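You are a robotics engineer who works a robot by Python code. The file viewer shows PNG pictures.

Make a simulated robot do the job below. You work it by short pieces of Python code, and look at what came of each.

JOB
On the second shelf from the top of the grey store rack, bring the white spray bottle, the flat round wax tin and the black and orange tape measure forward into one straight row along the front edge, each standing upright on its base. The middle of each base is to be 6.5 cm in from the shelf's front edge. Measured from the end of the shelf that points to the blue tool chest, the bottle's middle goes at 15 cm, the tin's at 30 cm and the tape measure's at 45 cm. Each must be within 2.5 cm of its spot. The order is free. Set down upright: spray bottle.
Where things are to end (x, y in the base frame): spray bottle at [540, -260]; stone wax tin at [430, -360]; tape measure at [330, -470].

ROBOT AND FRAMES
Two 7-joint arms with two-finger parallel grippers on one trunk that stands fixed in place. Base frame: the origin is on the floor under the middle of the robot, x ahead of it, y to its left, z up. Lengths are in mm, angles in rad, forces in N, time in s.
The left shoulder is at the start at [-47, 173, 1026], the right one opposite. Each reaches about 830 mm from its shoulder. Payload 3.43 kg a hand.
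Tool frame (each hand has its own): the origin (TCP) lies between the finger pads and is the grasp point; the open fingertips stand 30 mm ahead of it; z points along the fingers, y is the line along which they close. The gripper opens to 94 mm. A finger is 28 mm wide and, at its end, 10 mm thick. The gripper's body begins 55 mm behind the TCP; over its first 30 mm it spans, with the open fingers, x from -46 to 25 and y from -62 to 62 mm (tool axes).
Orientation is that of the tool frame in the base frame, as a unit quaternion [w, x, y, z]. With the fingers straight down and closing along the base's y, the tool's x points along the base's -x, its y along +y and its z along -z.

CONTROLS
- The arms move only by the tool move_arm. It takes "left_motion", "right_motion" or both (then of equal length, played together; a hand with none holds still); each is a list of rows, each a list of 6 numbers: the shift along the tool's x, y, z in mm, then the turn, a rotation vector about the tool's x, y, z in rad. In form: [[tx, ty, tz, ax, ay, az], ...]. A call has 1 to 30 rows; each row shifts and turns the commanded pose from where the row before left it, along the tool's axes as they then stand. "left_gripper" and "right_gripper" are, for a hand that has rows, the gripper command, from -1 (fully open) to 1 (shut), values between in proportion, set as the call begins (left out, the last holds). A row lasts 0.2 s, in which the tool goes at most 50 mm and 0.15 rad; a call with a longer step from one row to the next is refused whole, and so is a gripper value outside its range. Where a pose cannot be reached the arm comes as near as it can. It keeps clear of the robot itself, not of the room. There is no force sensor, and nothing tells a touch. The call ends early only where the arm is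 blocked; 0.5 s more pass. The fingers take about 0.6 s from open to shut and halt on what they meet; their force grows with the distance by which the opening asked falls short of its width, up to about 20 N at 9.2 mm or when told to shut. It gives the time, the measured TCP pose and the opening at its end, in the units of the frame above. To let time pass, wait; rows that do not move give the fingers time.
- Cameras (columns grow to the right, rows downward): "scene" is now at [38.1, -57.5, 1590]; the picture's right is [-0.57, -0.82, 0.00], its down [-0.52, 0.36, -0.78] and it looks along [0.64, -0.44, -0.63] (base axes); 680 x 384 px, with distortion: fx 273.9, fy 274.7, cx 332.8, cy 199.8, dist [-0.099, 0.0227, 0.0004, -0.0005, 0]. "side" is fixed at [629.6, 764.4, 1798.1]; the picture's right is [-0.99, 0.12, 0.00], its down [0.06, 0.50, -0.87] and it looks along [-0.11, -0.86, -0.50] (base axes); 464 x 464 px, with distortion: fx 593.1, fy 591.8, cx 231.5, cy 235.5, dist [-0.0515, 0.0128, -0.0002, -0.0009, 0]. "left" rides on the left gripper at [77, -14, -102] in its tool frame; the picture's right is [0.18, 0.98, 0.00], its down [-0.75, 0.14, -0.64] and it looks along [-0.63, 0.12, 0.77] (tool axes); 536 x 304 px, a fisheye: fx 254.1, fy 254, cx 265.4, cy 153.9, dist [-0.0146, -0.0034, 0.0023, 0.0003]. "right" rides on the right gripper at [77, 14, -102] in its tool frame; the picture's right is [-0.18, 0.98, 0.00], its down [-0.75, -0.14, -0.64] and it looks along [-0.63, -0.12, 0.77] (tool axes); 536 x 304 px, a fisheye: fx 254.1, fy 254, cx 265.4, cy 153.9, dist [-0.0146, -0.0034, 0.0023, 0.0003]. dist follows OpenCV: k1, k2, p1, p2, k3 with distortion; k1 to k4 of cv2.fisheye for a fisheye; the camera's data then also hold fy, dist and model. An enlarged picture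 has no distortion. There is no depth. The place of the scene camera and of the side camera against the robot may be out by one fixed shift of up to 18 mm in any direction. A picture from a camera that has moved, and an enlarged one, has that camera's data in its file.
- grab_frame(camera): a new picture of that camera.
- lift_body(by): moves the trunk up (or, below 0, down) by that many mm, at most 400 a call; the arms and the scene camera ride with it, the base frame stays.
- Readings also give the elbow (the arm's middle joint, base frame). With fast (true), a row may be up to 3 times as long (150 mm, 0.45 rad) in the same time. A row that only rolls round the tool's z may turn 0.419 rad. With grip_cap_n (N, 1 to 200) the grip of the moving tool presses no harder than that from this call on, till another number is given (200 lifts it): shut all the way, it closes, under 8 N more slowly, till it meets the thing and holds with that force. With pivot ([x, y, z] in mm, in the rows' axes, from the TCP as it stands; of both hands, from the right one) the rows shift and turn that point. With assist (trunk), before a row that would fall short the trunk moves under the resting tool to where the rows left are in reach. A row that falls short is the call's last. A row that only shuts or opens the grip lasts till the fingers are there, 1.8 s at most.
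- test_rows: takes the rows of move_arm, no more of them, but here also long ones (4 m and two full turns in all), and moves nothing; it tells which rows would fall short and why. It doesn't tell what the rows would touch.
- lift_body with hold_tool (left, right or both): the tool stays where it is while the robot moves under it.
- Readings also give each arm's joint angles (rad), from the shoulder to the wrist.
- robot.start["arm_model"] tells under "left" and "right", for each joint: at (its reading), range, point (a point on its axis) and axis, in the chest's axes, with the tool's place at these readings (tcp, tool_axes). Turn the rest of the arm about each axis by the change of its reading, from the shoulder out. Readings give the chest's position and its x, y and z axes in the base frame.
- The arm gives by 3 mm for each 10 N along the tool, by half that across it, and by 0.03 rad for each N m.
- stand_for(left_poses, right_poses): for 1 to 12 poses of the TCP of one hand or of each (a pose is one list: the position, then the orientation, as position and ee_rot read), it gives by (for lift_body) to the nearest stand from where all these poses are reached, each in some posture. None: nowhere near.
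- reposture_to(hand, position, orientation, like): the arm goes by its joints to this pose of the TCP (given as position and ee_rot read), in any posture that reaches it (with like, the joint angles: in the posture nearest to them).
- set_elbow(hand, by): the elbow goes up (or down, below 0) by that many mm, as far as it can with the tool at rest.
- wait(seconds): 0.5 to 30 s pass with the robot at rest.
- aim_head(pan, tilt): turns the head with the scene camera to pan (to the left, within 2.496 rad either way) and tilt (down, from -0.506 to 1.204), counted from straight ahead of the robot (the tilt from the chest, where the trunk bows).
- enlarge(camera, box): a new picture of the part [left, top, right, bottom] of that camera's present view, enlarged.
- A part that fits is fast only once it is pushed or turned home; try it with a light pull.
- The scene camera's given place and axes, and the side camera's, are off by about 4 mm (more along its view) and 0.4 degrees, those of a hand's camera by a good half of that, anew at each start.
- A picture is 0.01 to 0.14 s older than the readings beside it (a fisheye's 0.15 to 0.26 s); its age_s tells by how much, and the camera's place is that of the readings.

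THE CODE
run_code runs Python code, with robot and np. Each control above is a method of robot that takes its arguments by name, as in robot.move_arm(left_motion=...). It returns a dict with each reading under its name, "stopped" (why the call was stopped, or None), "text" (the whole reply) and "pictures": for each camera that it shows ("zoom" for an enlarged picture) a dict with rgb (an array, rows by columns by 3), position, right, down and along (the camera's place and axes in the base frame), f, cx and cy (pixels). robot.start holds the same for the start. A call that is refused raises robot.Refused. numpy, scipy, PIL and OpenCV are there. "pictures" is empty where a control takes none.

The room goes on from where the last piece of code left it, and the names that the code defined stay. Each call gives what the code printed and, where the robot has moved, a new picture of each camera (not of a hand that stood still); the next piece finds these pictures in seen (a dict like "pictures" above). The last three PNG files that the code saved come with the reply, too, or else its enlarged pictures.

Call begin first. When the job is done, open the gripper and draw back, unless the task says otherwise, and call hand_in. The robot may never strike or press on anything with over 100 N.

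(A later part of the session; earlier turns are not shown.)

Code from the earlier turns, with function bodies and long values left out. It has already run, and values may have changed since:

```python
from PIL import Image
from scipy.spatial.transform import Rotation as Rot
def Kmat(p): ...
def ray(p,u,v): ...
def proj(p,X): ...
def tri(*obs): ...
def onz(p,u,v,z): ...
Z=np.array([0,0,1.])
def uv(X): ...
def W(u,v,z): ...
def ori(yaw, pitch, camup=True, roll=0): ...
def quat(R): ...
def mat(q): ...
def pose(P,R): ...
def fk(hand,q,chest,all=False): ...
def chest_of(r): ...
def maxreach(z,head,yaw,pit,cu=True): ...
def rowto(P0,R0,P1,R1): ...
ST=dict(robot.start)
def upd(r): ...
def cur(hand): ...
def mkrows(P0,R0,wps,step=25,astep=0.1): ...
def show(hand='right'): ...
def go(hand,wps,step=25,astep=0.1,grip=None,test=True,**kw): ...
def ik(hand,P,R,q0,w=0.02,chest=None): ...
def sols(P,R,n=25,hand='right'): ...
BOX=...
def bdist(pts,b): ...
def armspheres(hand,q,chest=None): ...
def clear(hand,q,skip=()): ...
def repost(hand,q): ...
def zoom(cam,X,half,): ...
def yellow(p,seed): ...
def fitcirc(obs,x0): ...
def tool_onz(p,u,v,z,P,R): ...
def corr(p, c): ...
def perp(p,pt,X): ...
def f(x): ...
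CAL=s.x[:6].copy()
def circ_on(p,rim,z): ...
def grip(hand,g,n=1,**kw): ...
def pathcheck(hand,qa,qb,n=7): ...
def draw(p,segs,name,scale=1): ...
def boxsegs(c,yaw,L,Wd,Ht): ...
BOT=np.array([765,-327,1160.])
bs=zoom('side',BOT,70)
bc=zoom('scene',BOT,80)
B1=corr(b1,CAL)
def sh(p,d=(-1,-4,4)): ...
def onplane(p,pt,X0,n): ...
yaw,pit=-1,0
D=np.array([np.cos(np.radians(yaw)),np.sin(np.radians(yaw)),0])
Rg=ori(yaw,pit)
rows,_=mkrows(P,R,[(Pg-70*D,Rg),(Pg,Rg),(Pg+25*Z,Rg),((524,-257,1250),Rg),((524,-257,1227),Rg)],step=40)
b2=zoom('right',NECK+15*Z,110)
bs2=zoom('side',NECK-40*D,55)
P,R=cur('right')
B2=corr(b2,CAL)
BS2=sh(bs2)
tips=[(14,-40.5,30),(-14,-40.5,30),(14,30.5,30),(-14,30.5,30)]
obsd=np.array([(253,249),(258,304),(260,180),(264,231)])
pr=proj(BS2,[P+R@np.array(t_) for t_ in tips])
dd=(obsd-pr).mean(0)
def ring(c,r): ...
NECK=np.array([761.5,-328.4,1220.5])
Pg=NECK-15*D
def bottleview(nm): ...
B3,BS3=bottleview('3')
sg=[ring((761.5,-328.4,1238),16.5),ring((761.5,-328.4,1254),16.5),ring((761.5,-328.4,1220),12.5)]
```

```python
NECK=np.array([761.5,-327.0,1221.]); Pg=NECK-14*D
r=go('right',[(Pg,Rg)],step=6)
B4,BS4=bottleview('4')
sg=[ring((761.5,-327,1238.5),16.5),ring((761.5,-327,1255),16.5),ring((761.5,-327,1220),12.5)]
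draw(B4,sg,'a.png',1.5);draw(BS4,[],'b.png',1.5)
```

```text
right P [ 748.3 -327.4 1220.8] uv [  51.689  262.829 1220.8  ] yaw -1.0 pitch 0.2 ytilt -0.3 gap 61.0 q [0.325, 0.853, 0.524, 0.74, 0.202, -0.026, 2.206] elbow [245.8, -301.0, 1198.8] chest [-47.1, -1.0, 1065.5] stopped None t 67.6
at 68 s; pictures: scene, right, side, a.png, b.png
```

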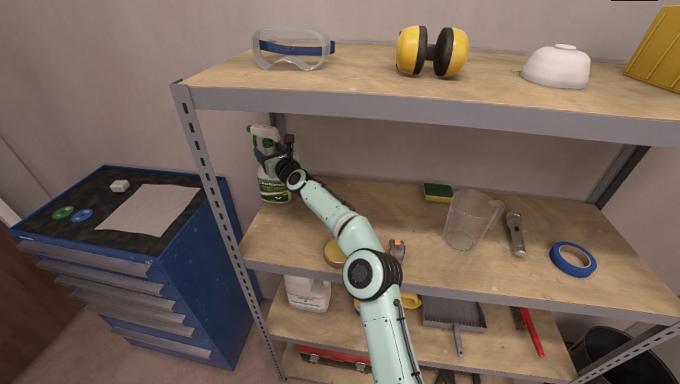

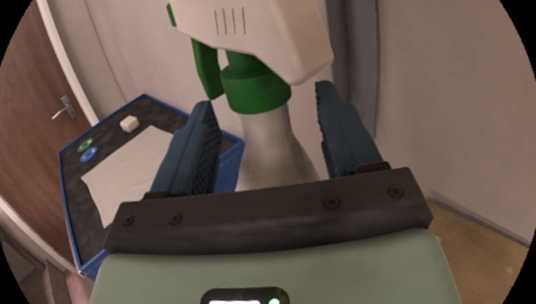

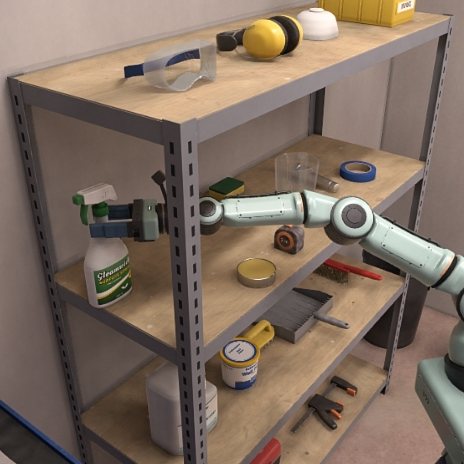

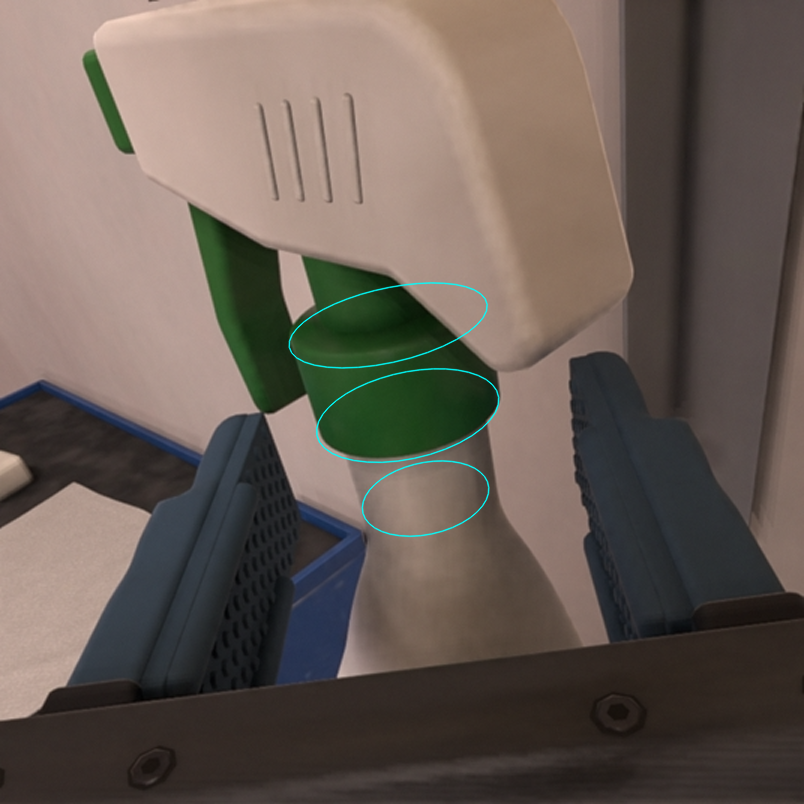

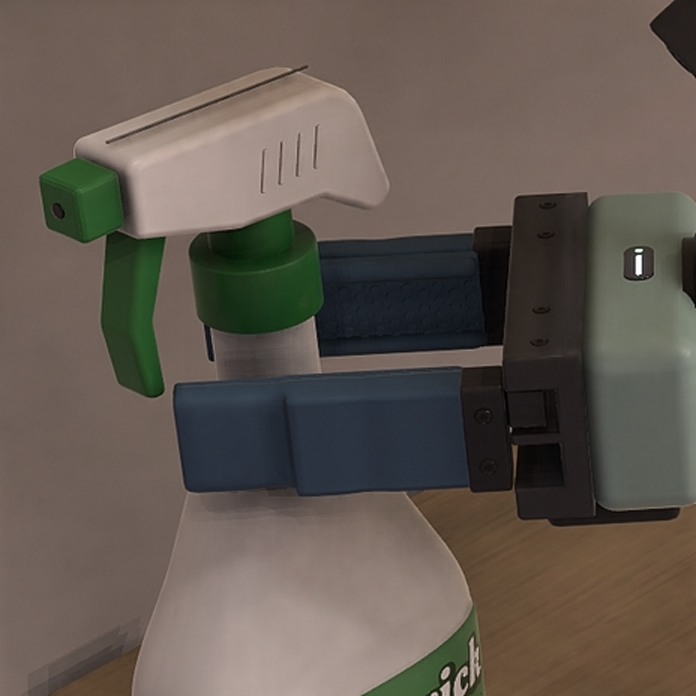

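```python
r=grip('right',0.1,3)
r=grip('right',1,8,grip_cap_n=5)
r=grip('right',1,4,grip_cap_n=200)
B5,BS5=bottleview('5')
draw(B5,sg,'a.png',1.2);draw(BS5,[],'b.png',1.2)
bs5=zoom('side',BOT,70)
Image.fromarray(bs5['rgb']).save('c.png')
```

```text
right P [ 750.2 -327.9 1220.7] uv [  50.699  264.526 1220.7  ] yaw -1.0 pitch 0.2 ytilt -0.2 gap 42.7 q [0.321, 0.853, 0.517, 0.737, 0.206, -0.023, 2.208] elbow [245.2, -299.7, 1201.7] chest [-47.2, -1.1, 1065.5] stopped None t 68.6
right P [ 750.  -328.4 1220.7] uv [  51.194  264.738 1220.7  ] yaw -1.1 pitch 0.0 ytilt -0.1 gap 31.3 q [0.321, 0.852, 0.517, 0.738, 0.206, -0.024, 2.208] elbow [244.1, -301.5, 1202.1] chest [-47.3, -1.1, 1065.5] stopped None t 71.4
right P [ 750.1 -328.4 1220.7] uv [  51.123  264.809 1220.7  ] yaw -1.2 pitch 0.2 ytilt -0.2 gap 31.0 q [0.321, 0.852, 0.517, 0.738, 0.206, -0.024, 2.208] elbow [244.1, -301.5, 1202.1] chest [-47.2, -1.1, 1065.5] stopped None t 72.3
at 72 s; pictures: scene, right, side, a.png, b.png, c.png
```

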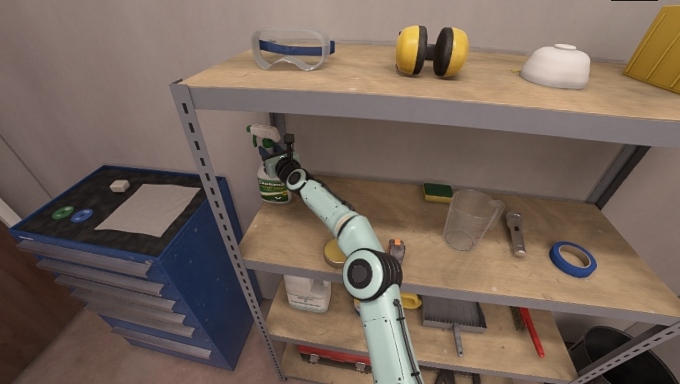

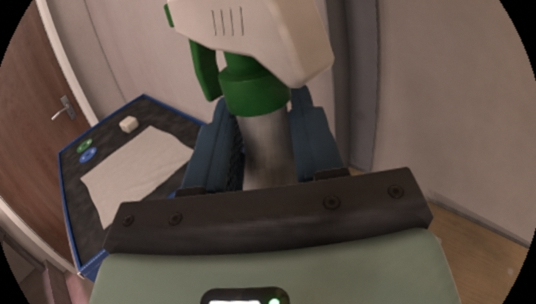

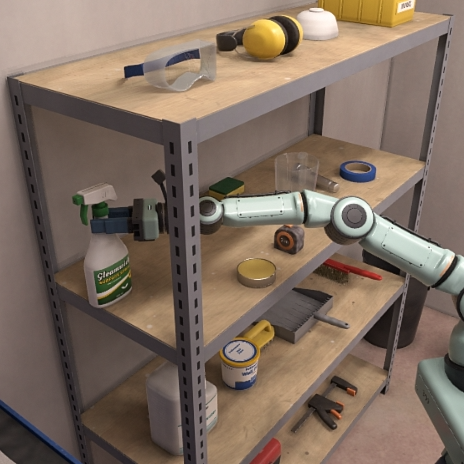

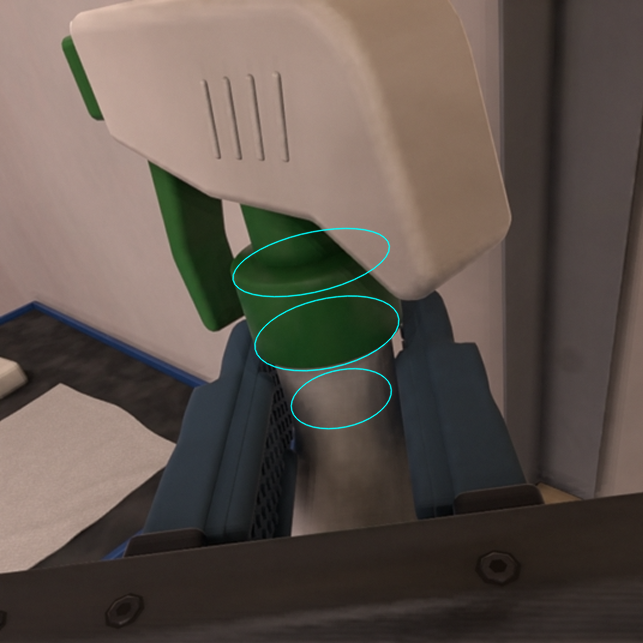

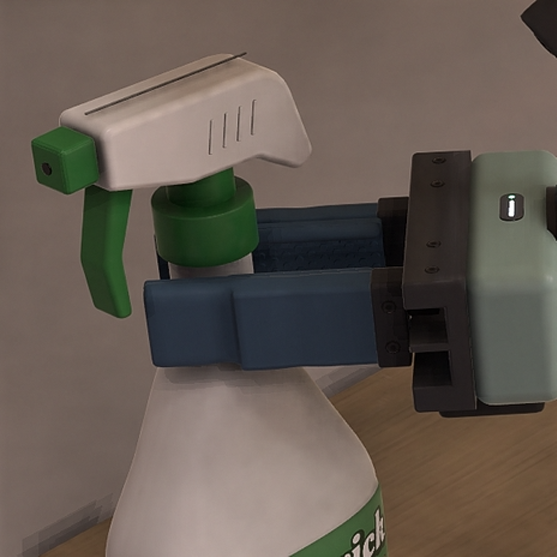

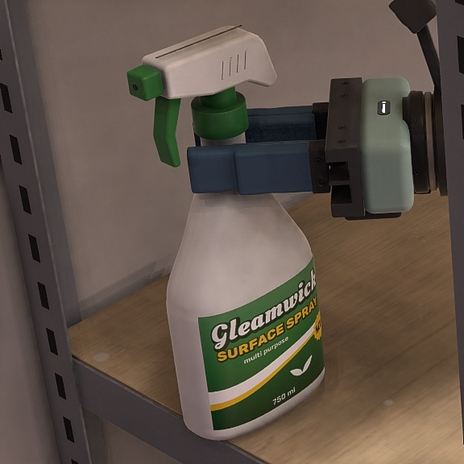

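```python
Pgrasp,Rgrasp=cur('right')
r=go('right',[(Pgrasp+15*Z,Rgrasp)],step=3)
r=upd(robot.wait(seconds=1.0)); show()
B6,BS6=bottleview('6')
draw(B6,[],'a.png',1.2);draw(BS6,[],'b.png',1.2)
bs6=zoom('side',BOT,70)
Image.fromarray(bs6['rgb']).save('c.png')
```

```text
right P [ 749.1 -326.3 1235. ] uv [  50.346  262.617 1235.   ] yaw -1.0 pitch 0.2 ytilt -0.2 gap 31.0 q [0.269, 0.838, 0.417, 0.693, 0.25, 0.019, 2.241] elbow [247.1, -289.1, 1208.1] chest [-47.4, 0.4, 1065.0] stopped None t 73.7
right P [ 749.1 -327.2 1235. ] uv [  50.982  263.253 1235.   ] yaw -1.1 pitch 0.3 ytilt -0.2 gap 30.9 q [0.271, 0.838, 0.419, 0.693, 0.248, 0.019, 2.239] elbow [244.7, -289.5, 1207.0] chest [-47.4, 0.2, 1065.0] stopped None t 74.7
at 75 s; pictures: scene, right, side, a.png, b.png, c.png
```

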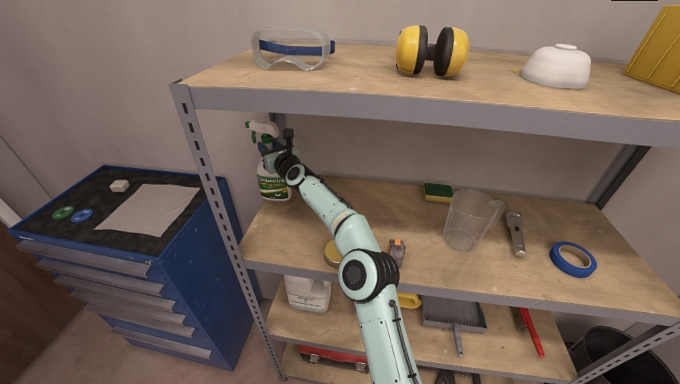

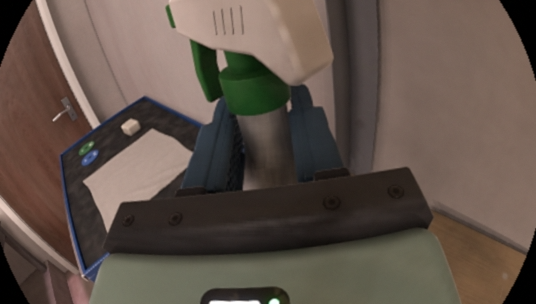

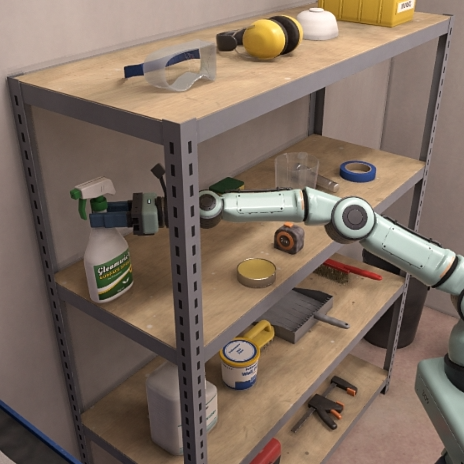

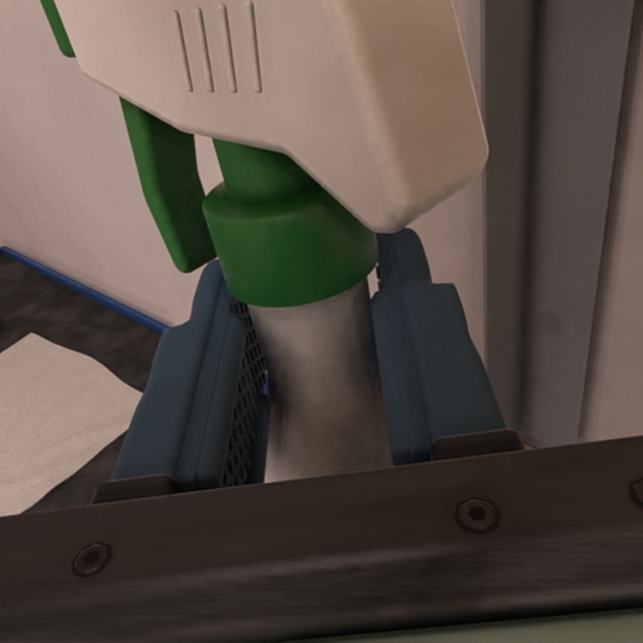

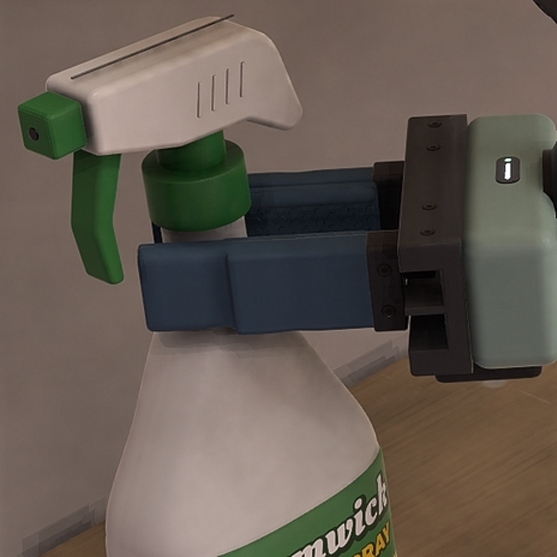

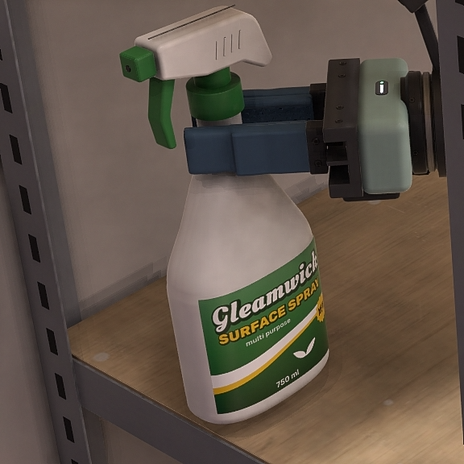

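```python
T_BOT=np.array([539,-260,1030.]); Pp=np.r_[(T_BOT-11.5*D)[:2],Pgrasp[2]]
P,R=cur('right')
Pm=Pgrasp+20*Z+np.array([-55,-8,0])
r=go('right',[(P+(Pm-P)*0.08,Rgrasp),(Pm,Rgrasp),((Pm+Pp+20*Z)/2+np.array([-5,-10,0]),Rgrasp)],step=8)
print(clear('right',np.array(ST['right_joint angles']),skip=('finger','body','cam')))
```

```text
right P [ 606.7 -308.1 1239.9] uv [ 138.167  149.057 1239.9  ] yaw -1.1 pitch -0.3 ytilt -0.5 gap 30.9 q [0.84, 0.387, 0.934, 1.635, 0.065, -0.389, 2.428] elbow [112.6, -353.5, 1297.1] chest [-49.0, 0.3, 1063.6] stopped None t 79.2
(133, 'tin', 'fore')
at 79 s; pictures: scene, right, side
```

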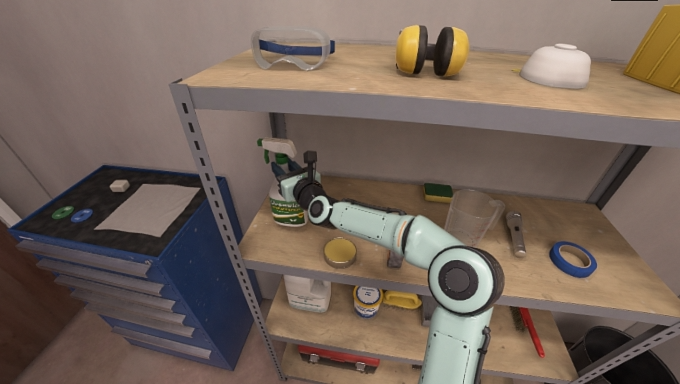

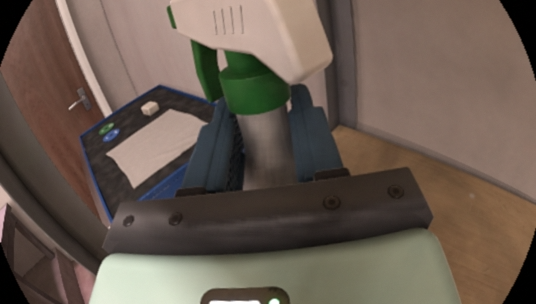

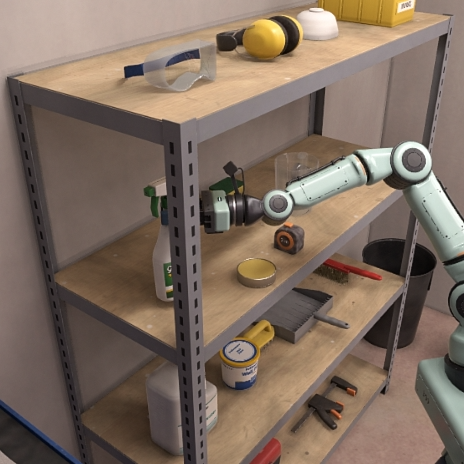

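```python
r=go('right',[(Pp+16*Z,Rgrasp)],step=8)
r=upd(robot.wait(seconds=1.0)); show()
bs7=zoom('side',T_BOT+130*Z,75); bc7=zoom('scene',T_BOT+100*Z,90)
```

```text
right P [ 527.3 -260.8 1236.9] uv [ 160.865   59.467 1236.9  ] yaw -1.5 pitch 0.3 ytilt 0.0 gap 30.8 q [1.052, 0.082, 1.073, 2.009, 0.037, -0.546, 2.688] elbow [47.4, -300.6, 1350.1] chest [-49.1, 0.4, 1063.6] stopped None t 82.0
right P [ 527.7 -261.2 1236.6] uv [ 160.865   60.033 1236.6  ] yaw -1.4 pitch 0.4 ytilt -0.1 gap 30.8 q [1.051, 0.084, 1.073, 2.009, 0.037, -0.546, 2.688] elbow [47.4, -300.6, 1350.1] chest [-49.0, 0.3, 1063.6] stopped None t 83.0
at 83 s; pictures: scene, right, side, 318_zoom.png, 320_zoom.png
```

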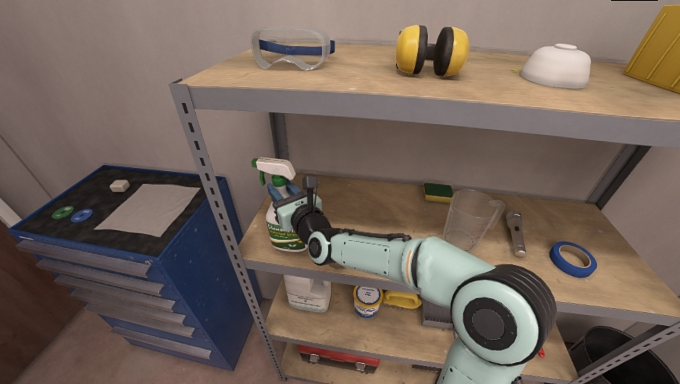

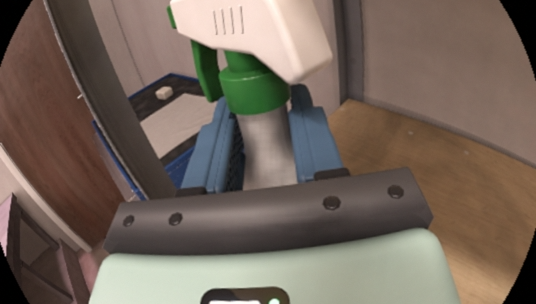

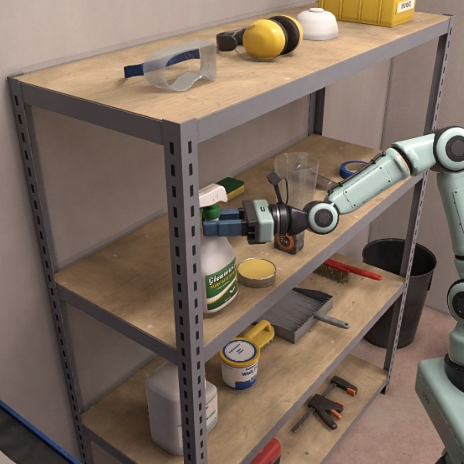

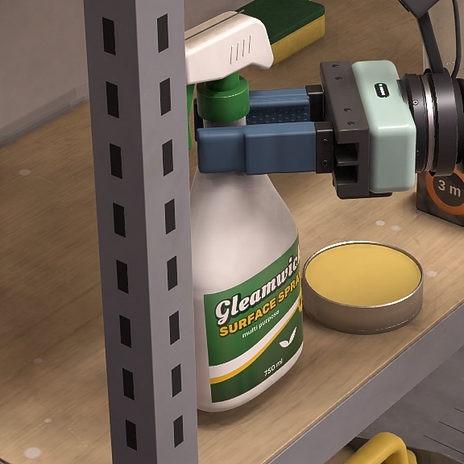

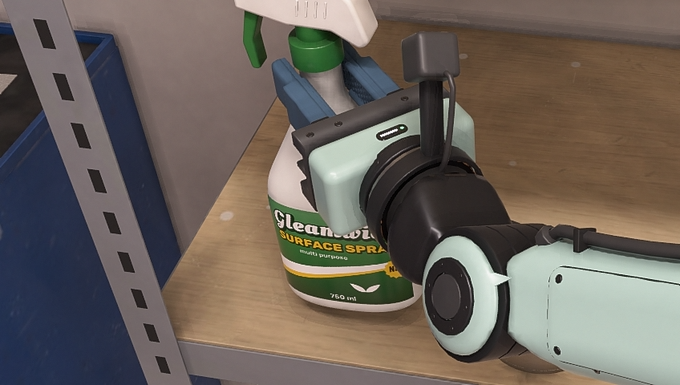

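```python
a0=[tri((bs,*a_),(bc,*b_))[0] for a_,b_ in[((284,396),(354,345)),((301,374),(375,339)),((221,127),(330,119)),((198,317),(287,248))]]
a1=[tri((bs7,*a_),(bc7,*b_))[0] for a_,b_ in[((273,371),(343,297)),((288,346),(366,293)),((223,110),(318,60)),((204,294),(269,196))]]
for x,y in zip(a0,a1): print(x,y,y-x,'rel collar',x-a0[2],y-a1[2])
print('hand moved',cur('right')[0]-Pgrasp)
```

```text
[ 741.288 -303.696 1043.129] [ 513.731 -236.413 1058.43 ] [-227.557   67.283   15.302] rel collar [ -21.49    19.577 -190.503] [ -28.585   20.034 -190.563]
[ 730.179 -318.083 1049.933] [ 501.115 -249.777 1067.593] [-229.065   68.306   17.661] rel collar [ -32.599    5.189 -183.698] [ -41.202    6.67  -181.4  ]
[ 762.778 -323.272 1233.631] [ 542.317 -256.447 1248.993] [-220.461   66.825   15.362] rel collar [0. 0. 0.] [0. 0. 0.]
[ 785.634 -279.259 1124.24 ] [ 560.172 -212.505 1139.323] [-225.462   66.754   15.082] rel collar [  22.856   44.013 -109.391] [  17.855   43.942 -109.671]
hand moved [-222.4   67.2   15.9]
at 83 s; pictures: none, as the robot has not moved
```

```python
Rp=Rgrasp@Rot.from_rotvec([0,np.radians(1.8),0]).as_matrix(); print(Rp[:,2])
Pp2=Pp+np.array([1.5,0,-0.4])
r=go('right',[(Pp2+7*Z,Rp)],step=3)
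r=go('right',[(Pp2-0.5*Z,Rp)],step=1.5)
r=upd(robot.wait(seconds=0.6)); show()
bs8=zoom('side',T_BOT+130*Z,75); bc8=zoom('scene',T_BOT+100*Z,90)
```

```text
[ 0.999 -0.021  0.029]
right P [ 528.9 -258.2 1227.1] uv [ 157.895   58.76  1227.1  ] yaw -1.1 pitch -1.8 ytilt -0.3 gap 30.8 q [1.04, 0.133, 1.073, 2.037, 0.003, -0.63, 2.676] elbow [57.7, -317.3, 1343.9] chest [-49.1, 0.3, 1063.6] stopped None t 84.2
right P [ 529.4 -260.2 1221.2] uv [ 158.956   60.528 1221.2  ] yaw -1.0 pitch -2.1 ytilt -0.2 gap 30.8 q [1.037, 0.152, 1.068, 2.044, -0.005, -0.651, 2.665] elbow [61.9, -321.0, 1338.3] chest [-49.1, 0.3, 1063.6] stopped None t 85.6
right P [ 529.2 -260.2 1221.2] uv [ 159.097   60.386 1221.2  ] yaw -1.1 pitch -2.1 ytilt -0.3 gap 30.8 q [1.037, 0.152, 1.068, 2.046, -0.007, -0.651, 2.667] elbow [61.9, -321.0, 1338.3] chest [-49.2, 0.3, 1063.6] stopped None t 86.2
at 86 s; pictures: scene, right, side, 328_zoom.png, 330_zoom.png
```

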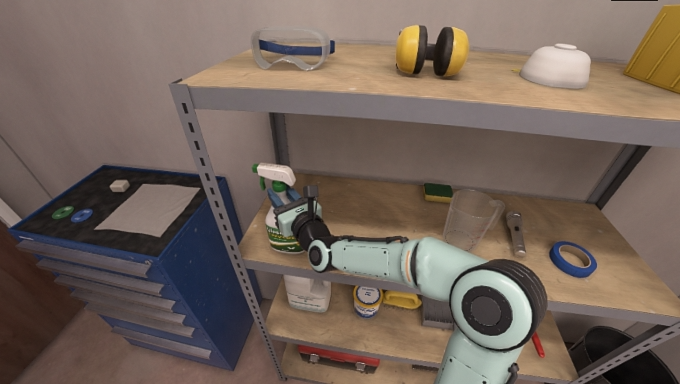

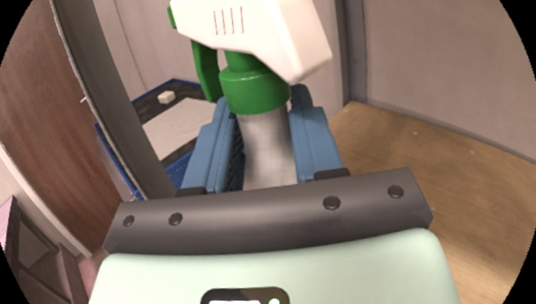

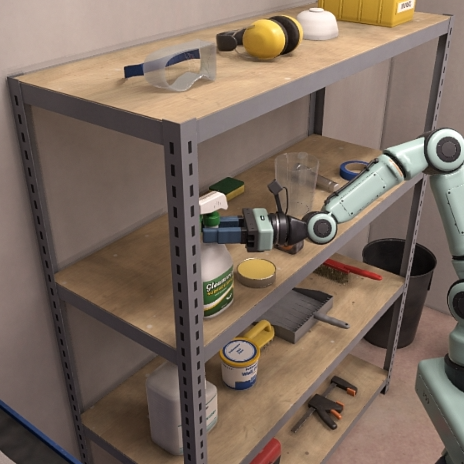

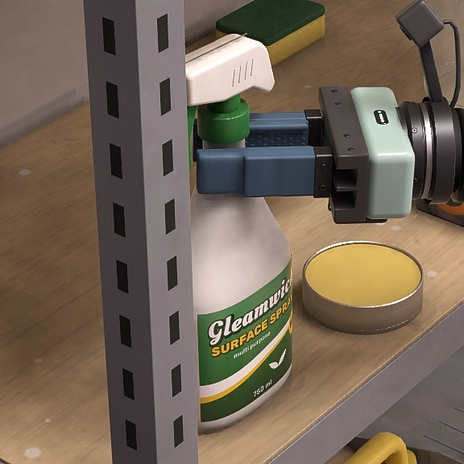

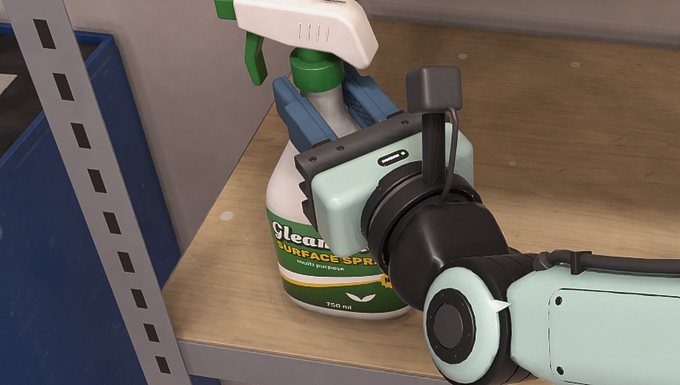

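```python
a2=[tri((bs8,*a_),(bc8,*b_))[0] for a_,b_ in[((262,390),(339,306)),((278,366),(362,302)),((224,132),(317,80))]]
for x,y in zip(a0,a2): print(y-x,'rel collar',x-a0[2],y-a2[2])
P,R=cur('right')
r=go('right',[(P-1.5*Z,R)],step=1.5)
r=grip('right',0.27,3)
r=grip('right',0.1,3)
r=grip('right',-0.3,3)
bs9=zoom('side',T_BOT+130*Z,75); b9=zoom('right',cur('right')[0]+15*D+15*Z,120)
```

```text
[-220.291   68.462    0.092] rel collar [ -21.49    19.577 -190.503] [ -21.065   18.516 -191.171]
[-222.146   69.412    2.062] rel collar [ -32.599    5.189 -183.698] [ -34.029    5.079 -182.397]
[-220.716   69.522    0.76 ] rel collar [0. 0. 0.] [0. 0. 0.]
right P [ 529.  -260.3 1221.1] uv [ 159.31    60.316 1221.1  ] yaw -1.1 pitch -1.9 ytilt -0.2 gap 30.8 q [1.037, 0.154, 1.068, 2.046, -0.009, -0.653, 2.667] elbow [57.7, -320.0, 1338.4] chest [-49.5, 0.4, 1063.6] stopped None t 86.6
right P [ 529.1 -260.4 1218.9] uv [ 159.31    60.457 1218.9  ] yaw -1.1 pitch -1.5 ytilt -0.2 gap 33.9 q [1.038, 0.15, 1.066, 2.046, -0.003, -0.642, 2.663] elbow [58.7, -321.5, 1338.1] chest [-49.5, 0.4, 1063.6] stopped None t 87.3
right P [ 529.1 -260.4 1218.8] uv [ 159.31    60.457 1218.8  ] yaw -1.2 pitch -1.5 ytilt -0.1 gap 41.6 q [1.038, 0.15, 1.066, 2.046, -0.003, -0.642, 2.663] elbow [58.7, -321.5, 1338.1] chest [-49.5, 0.5, 1063.6] stopped None t 88.3
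right P [ 529.1 -260.4 1218.7] uv [ 159.31    60.457 1218.7  ] yaw -1.1 pitch -1.5 ytilt -0.2 gap 60.7 q [1.038, 0.15, 1.066, 2.046, -0.003, -0.642, 2.663] elbow [58.7, -321.5, 1338.1] chest [-49.5, 0.5, 1063.6] stopped None t 89.3
at 89 s; pictures: scene, right, side, 338_zoom.png, 340_zoom.png
```

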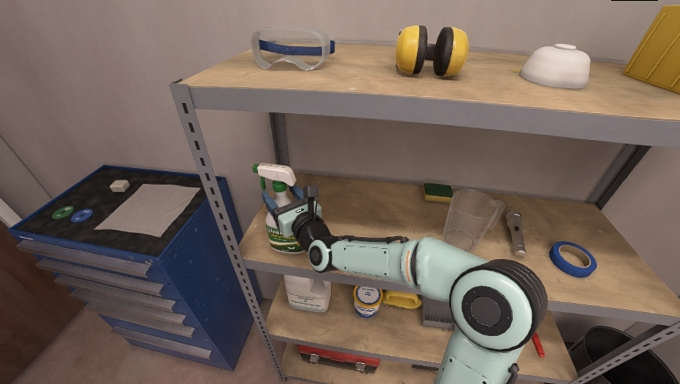

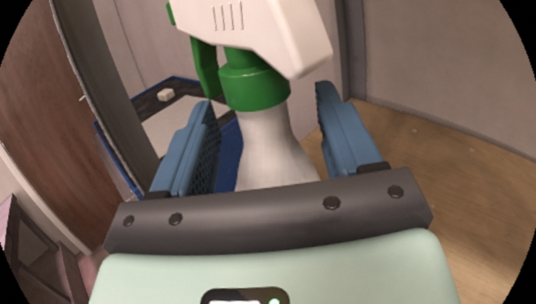

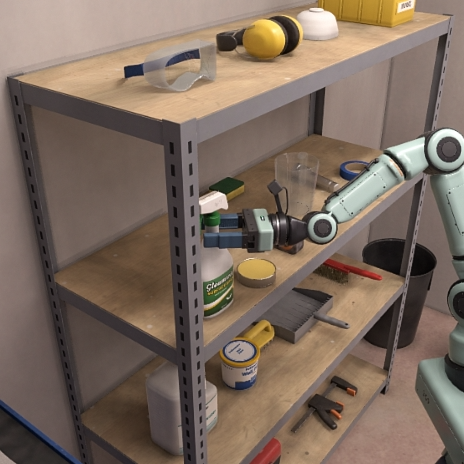

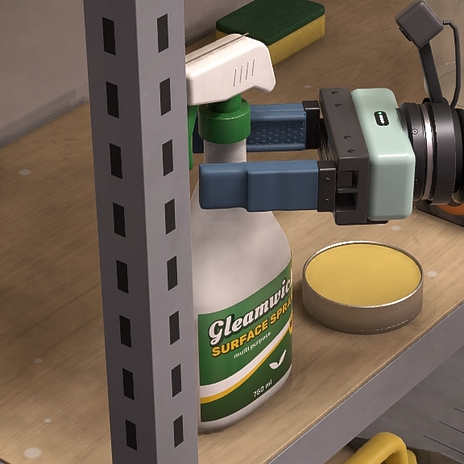

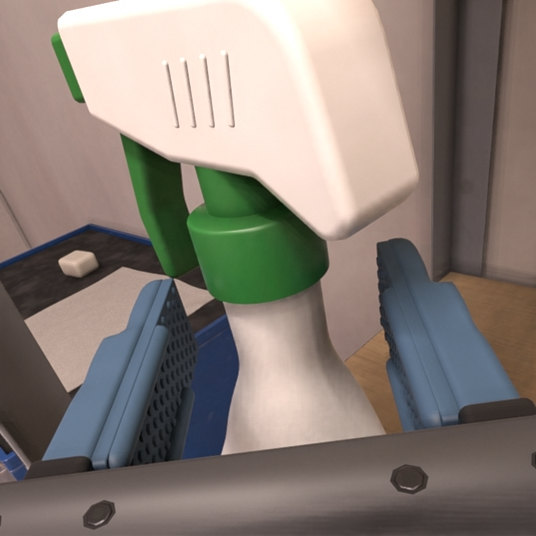

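```python
BOX['bottle']=((88,35,1030),(205,98,1310))
P,R=cur('right')
r=go('right',[(P-40*D+2*Z,R)],step=7)
r=go('right',[(P-95*D+5*Z,R)],step=14)
qe,e,ea=ik('right',np.array([335,-250,1260.]),ori(-18,12),np.array([1.2,-0.2,1.4,2.3,0.5,-0.7,2.0]));print(qe,e,ea)
pathcheck('right',np.array(ST['right_joint angles']),qe)
```

```text
right P [ 489.5 -259.8 1220.6] uv [ 186.887   32.032 1220.6  ] yaw -1.2 pitch -1.6 ytilt -0.1 gap 60.7 q [1.138, -0.073, 1.035, 2.183, -0.175, -0.684, 3.004] elbow [26.0, -266.0, 1367.5] chest [-48.4, 0.5, 1064.1] stopped None t 90.9
right P [ 433.8 -258.1 1223.1] uv [ 225.07    -8.556 1223.1  ] yaw -1.1 pitch -1.5 ytilt -0.2 gap 60.7 q [0.422, -0.22, 0.307, 2.358, -0.202, -0.689, 3.03] elbow [-28.1, -259.3, 1376.3] chest [-48.7, -0.7, 1065.2] stopped None t 92.3
[ 0.365 -0.64   0.478  2.406  1.272 -0.361  1.886] 0.011812376784105781 4.5315579407514306e-05
0.0 [ 433. -259. 1225.] [ 226.   -9. 1225.] [ 1.    -0.019  0.025] elbow [ -28. -261. 1376.] (33, 'bottle', 'finger')
0.2 [ 420. -273. 1238.] [ 245.   -8. 1238.] [ 0.99  -0.137  0.007] elbow [ -48. -251. 1377.] (48, 'bottle', 'finger')
0.3 [ 403. -281. 1248.] [ 262.  -14. 1248.] [ 0.973 -0.229 -0.028] elbow [ -69. -240. 1377.] (49, 'bottle', 'finger')
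0.5 [ 386. -282. 1253.] [ 276.  -25. 1253.] [ 0.954 -0.291 -0.073] elbow [ -90. -230. 1375.] (59, 'bottle', 'finger')
0.7 [ 368. -278. 1256.] [ 285.  -41. 1256.] [ 0.939 -0.323 -0.123] elbow [-110. -219. 1371.] (75, 'bottle', 'finger')
0.8 [ 351. -266. 1258.] [ 290.  -61. 1258.] [ 0.93  -0.325 -0.171] elbow [-130. -209. 1366.] (95, 'bottle', 'finger')
1.0 [ 335. -250. 1260.] [ 289.  -84. 1260.] [ 0.93  -0.302 -0.208] elbow [-150. -199. 1359.] (118, 'bottle', 'finger')
at 92 s; pictures: scene, right, side
```

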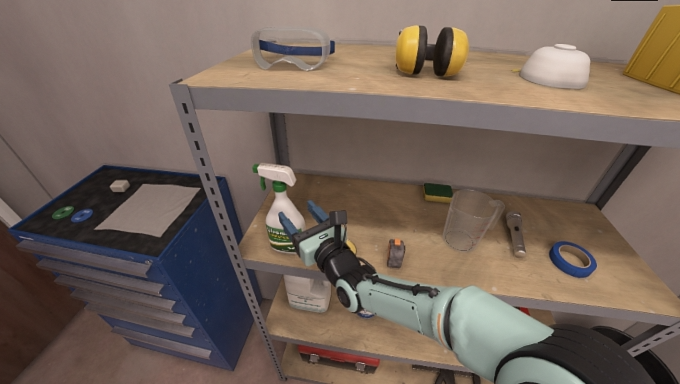

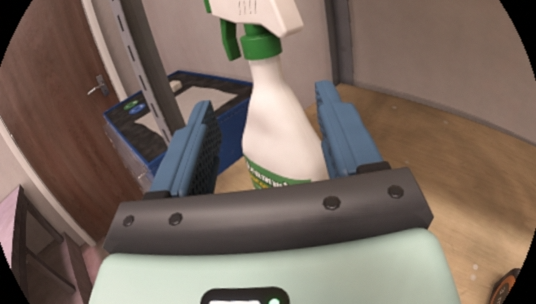

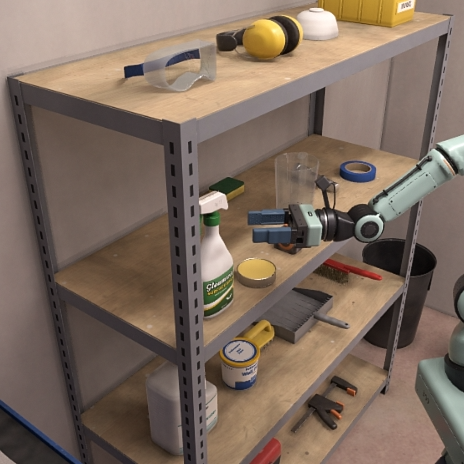

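```python
qf,e,ea=ik('right',np.array([310,-250,1260.]),ori(-25,25),np.array([-0.5,-0.5,-0.2,2.3,1.6,-0.7,1.3]));print(qf,e,ea)
pathcheck('right',qe,qf,5)
r=repost('right',qe)
if not r['stopped']: r=repost('right',qf)
r=grip('right',-1,3)
FH=r['pictures']['right']
fs=robot.enlarge(camera='side',box=[160,170,350,360])['pictures']['zoom']
fcn=robot.enlarge(camera='scene',box=[215,150,455,286])['pictures']['zoom']
fh=robot.enlarge(camera='right',box=[100,0,440,193])['pictures']['zoom']
```

```text
[-0.51  -0.504  0.074  2.274  1.744 -1.062  1.387] 9.042900745088032e-05 2.7069669786073984e-07
0.0 [ 335. -250. 1260.] [ 289.  -84. 1260.] [ 0.93  -0.302 -0.208] elbow [-150. -199. 1359.] (118, 'bottle', 'finger')
0.2 [ 329. -256. 1278.] [ 298.  -84. 1278.] [ 0.922 -0.341 -0.184] elbow [-153. -238. 1352.] (118, 'bottle', 'finger')
0.5 [ 323. -260. 1282.] [ 305.  -85. 1282.] [ 0.901 -0.373 -0.222] elbow [-147. -274. 1344.] (119, 'bottle', 'finger')
0.8 [ 318. -259. 1275.] [ 308.  -90. 1275.] [ 0.869 -0.388 -0.307] elbow [-132. -306. 1337.] (124, 'bottle', 'finger')
1.0 [ 310. -250. 1260.] [ 307. -102. 1260.] [ 0.821 -0.383 -0.423] elbow [-111. -332. 1331.] (135, 'bottle', 'finger')
right P [ 335.3 -249.4 1260. ] uv [ 288.568  -84.357 1260.   ] yaw -17.9 pitch 12.1 ytilt 0.0 gap 60.7 q [0.351, -0.637, 0.471, 2.405, 1.29, -0.37, 1.862] elbow [-151.9, -199.8, 1356.7] chest [-46.7, -0.6, 1064.6] stopped None t 95.0
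   wanted [ 0.365 -0.64   0.478  2.406  1.272 -0.361  1.886] (117, 'bottle', 'finger')
right P [ 312.1 -250.2 1260.2] uv [ 305.538 -100.196 1260.2  ] yaw -25.1 pitch 24.8 ytilt -0.2 gap 60.7 q [-0.473, -0.501, 0.093, 2.271, 1.747, -1.042, 1.388] elbow [-114.6, -326.3, 1332.8] chest [-47.1, -0.5, 1064.2] stopped None t 97.3
   wanted [-0.51  -0.504  0.074  2.274  1.744 -1.062  1.387] (132, 'bottle', 'finger')
right P [ 312.2 -250.2 1260.2] uv [ 305.467 -100.125 1260.2  ] yaw -25.1 pitch 24.8 ytilt -0.2 gap 94.0 q [-0.473, -0.499, 0.093, 2.269, 1.747, -1.042, 1.389] elbow [-114.7, -325.5, 1331.8] chest [-49.1, 1.0, 1063.7] stopped None t 98.3
Traceback (most recent call last):
  File "code47", line 7, in <module>
    FH=r['pictures']['right']
       ~~~~~~~~~~~~~^^^^^^^^^
KeyError: 'right'
at 98 s; pictures: scene, right, side
```

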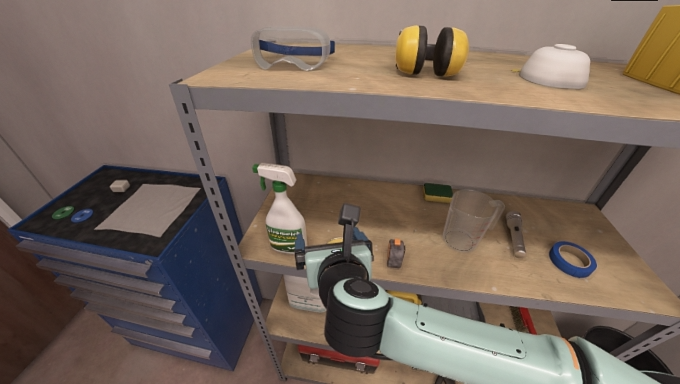

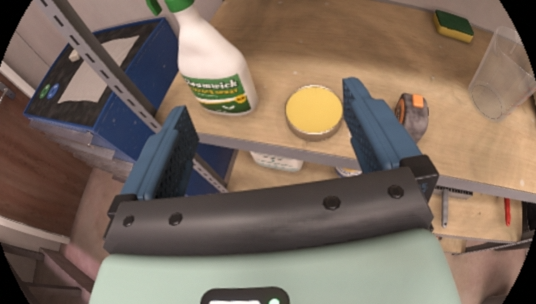

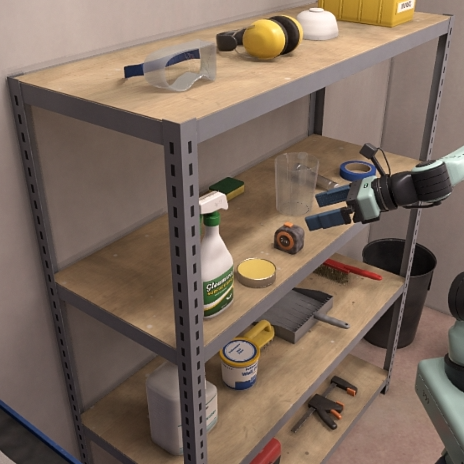

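```python
fs=sh(robot.enlarge(camera='side',box=[160,180,350,370])['pictures']['zoom'])
fcn=sh(robot.enlarge(camera='scene',box=[215,150,455,286])['pictures']['zoom'])
fh=corr(robot.enlarge(camera='right',box=[130,0,440,176])['pictures']['zoom'],CAL)
sg=[np.array([W(u,2,1030) for u in np.linspace(2,700,30)]),np.array([W(2,v,1030) for v in np.linspace(2,400,10)])]
for c in[(540,-260,1030),(430,-360,1030),(330,-470,1030)]: sg.append(ring(c,25))
sg+= [ring((430,-360,1053),45),ring((540,-260,1238),16.5)]+boxsegs((330,-470,1030),-47,70,38,66)+boxsegs((540,-260,1030),45,100,58,0.1)[:1]
draw(fs,sg,'a.png',1.7);draw(fcn,sg,'b.png',1.5);draw(fh,sg,'c.png',1.7)
```

```text
at 98 s; pictures: a.png, b.png, c.png
```

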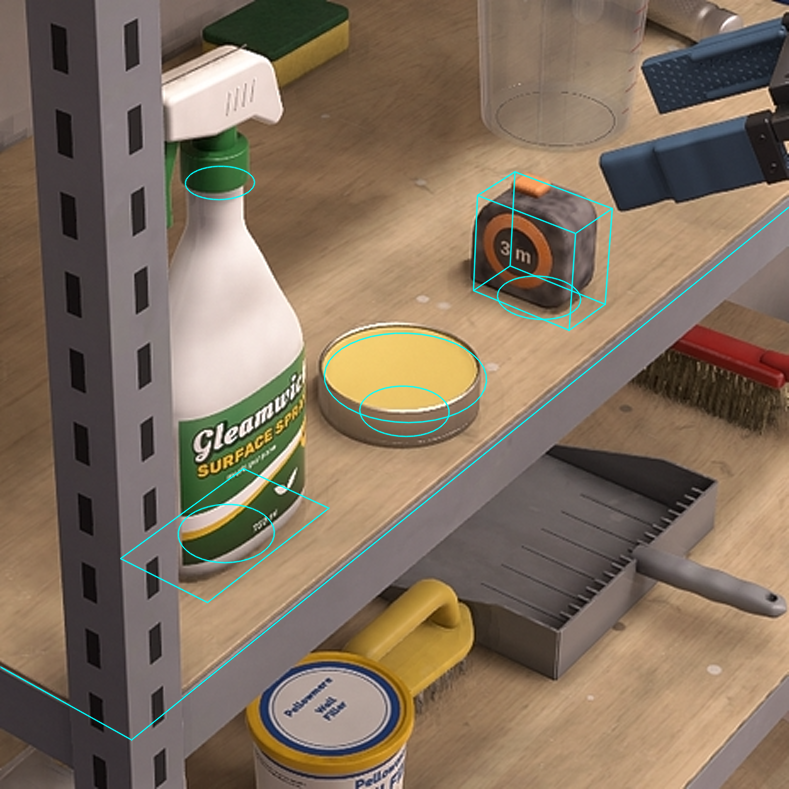

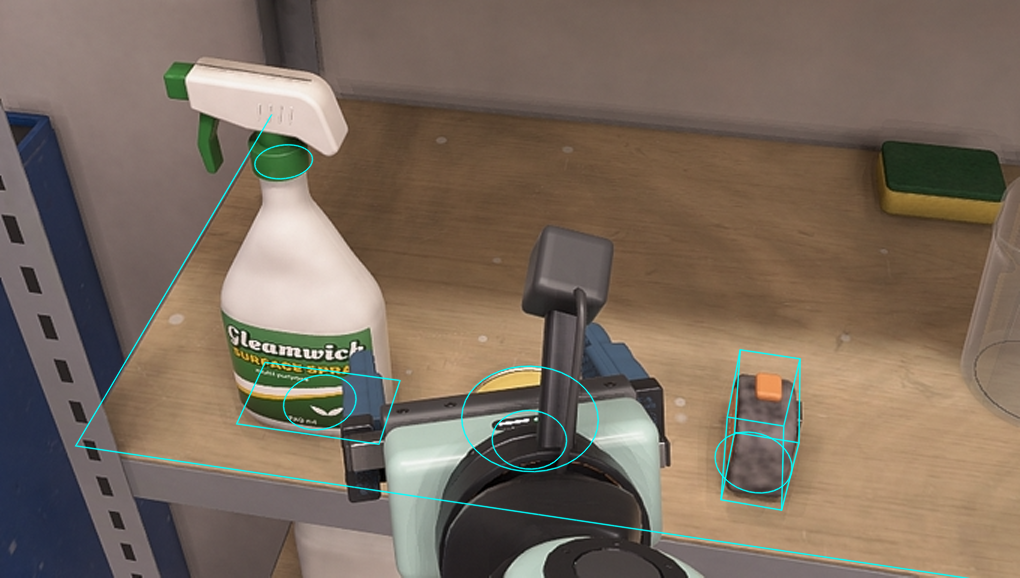

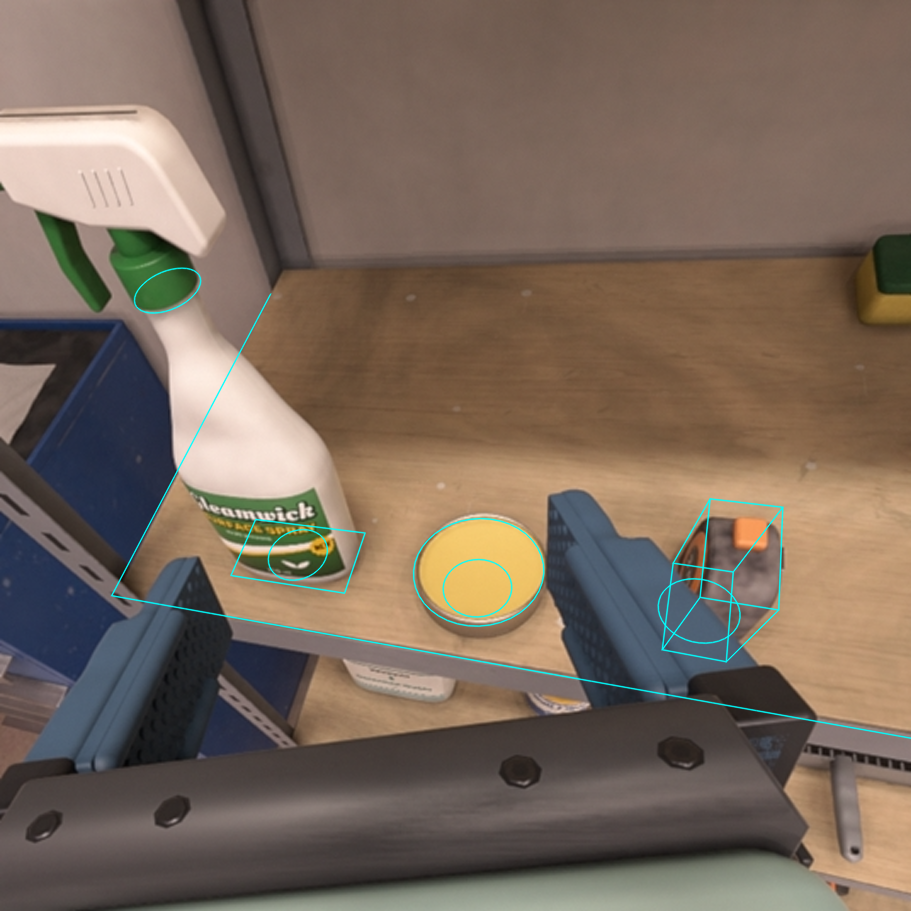

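Request:
hand_in()

```text
Handed in.
```

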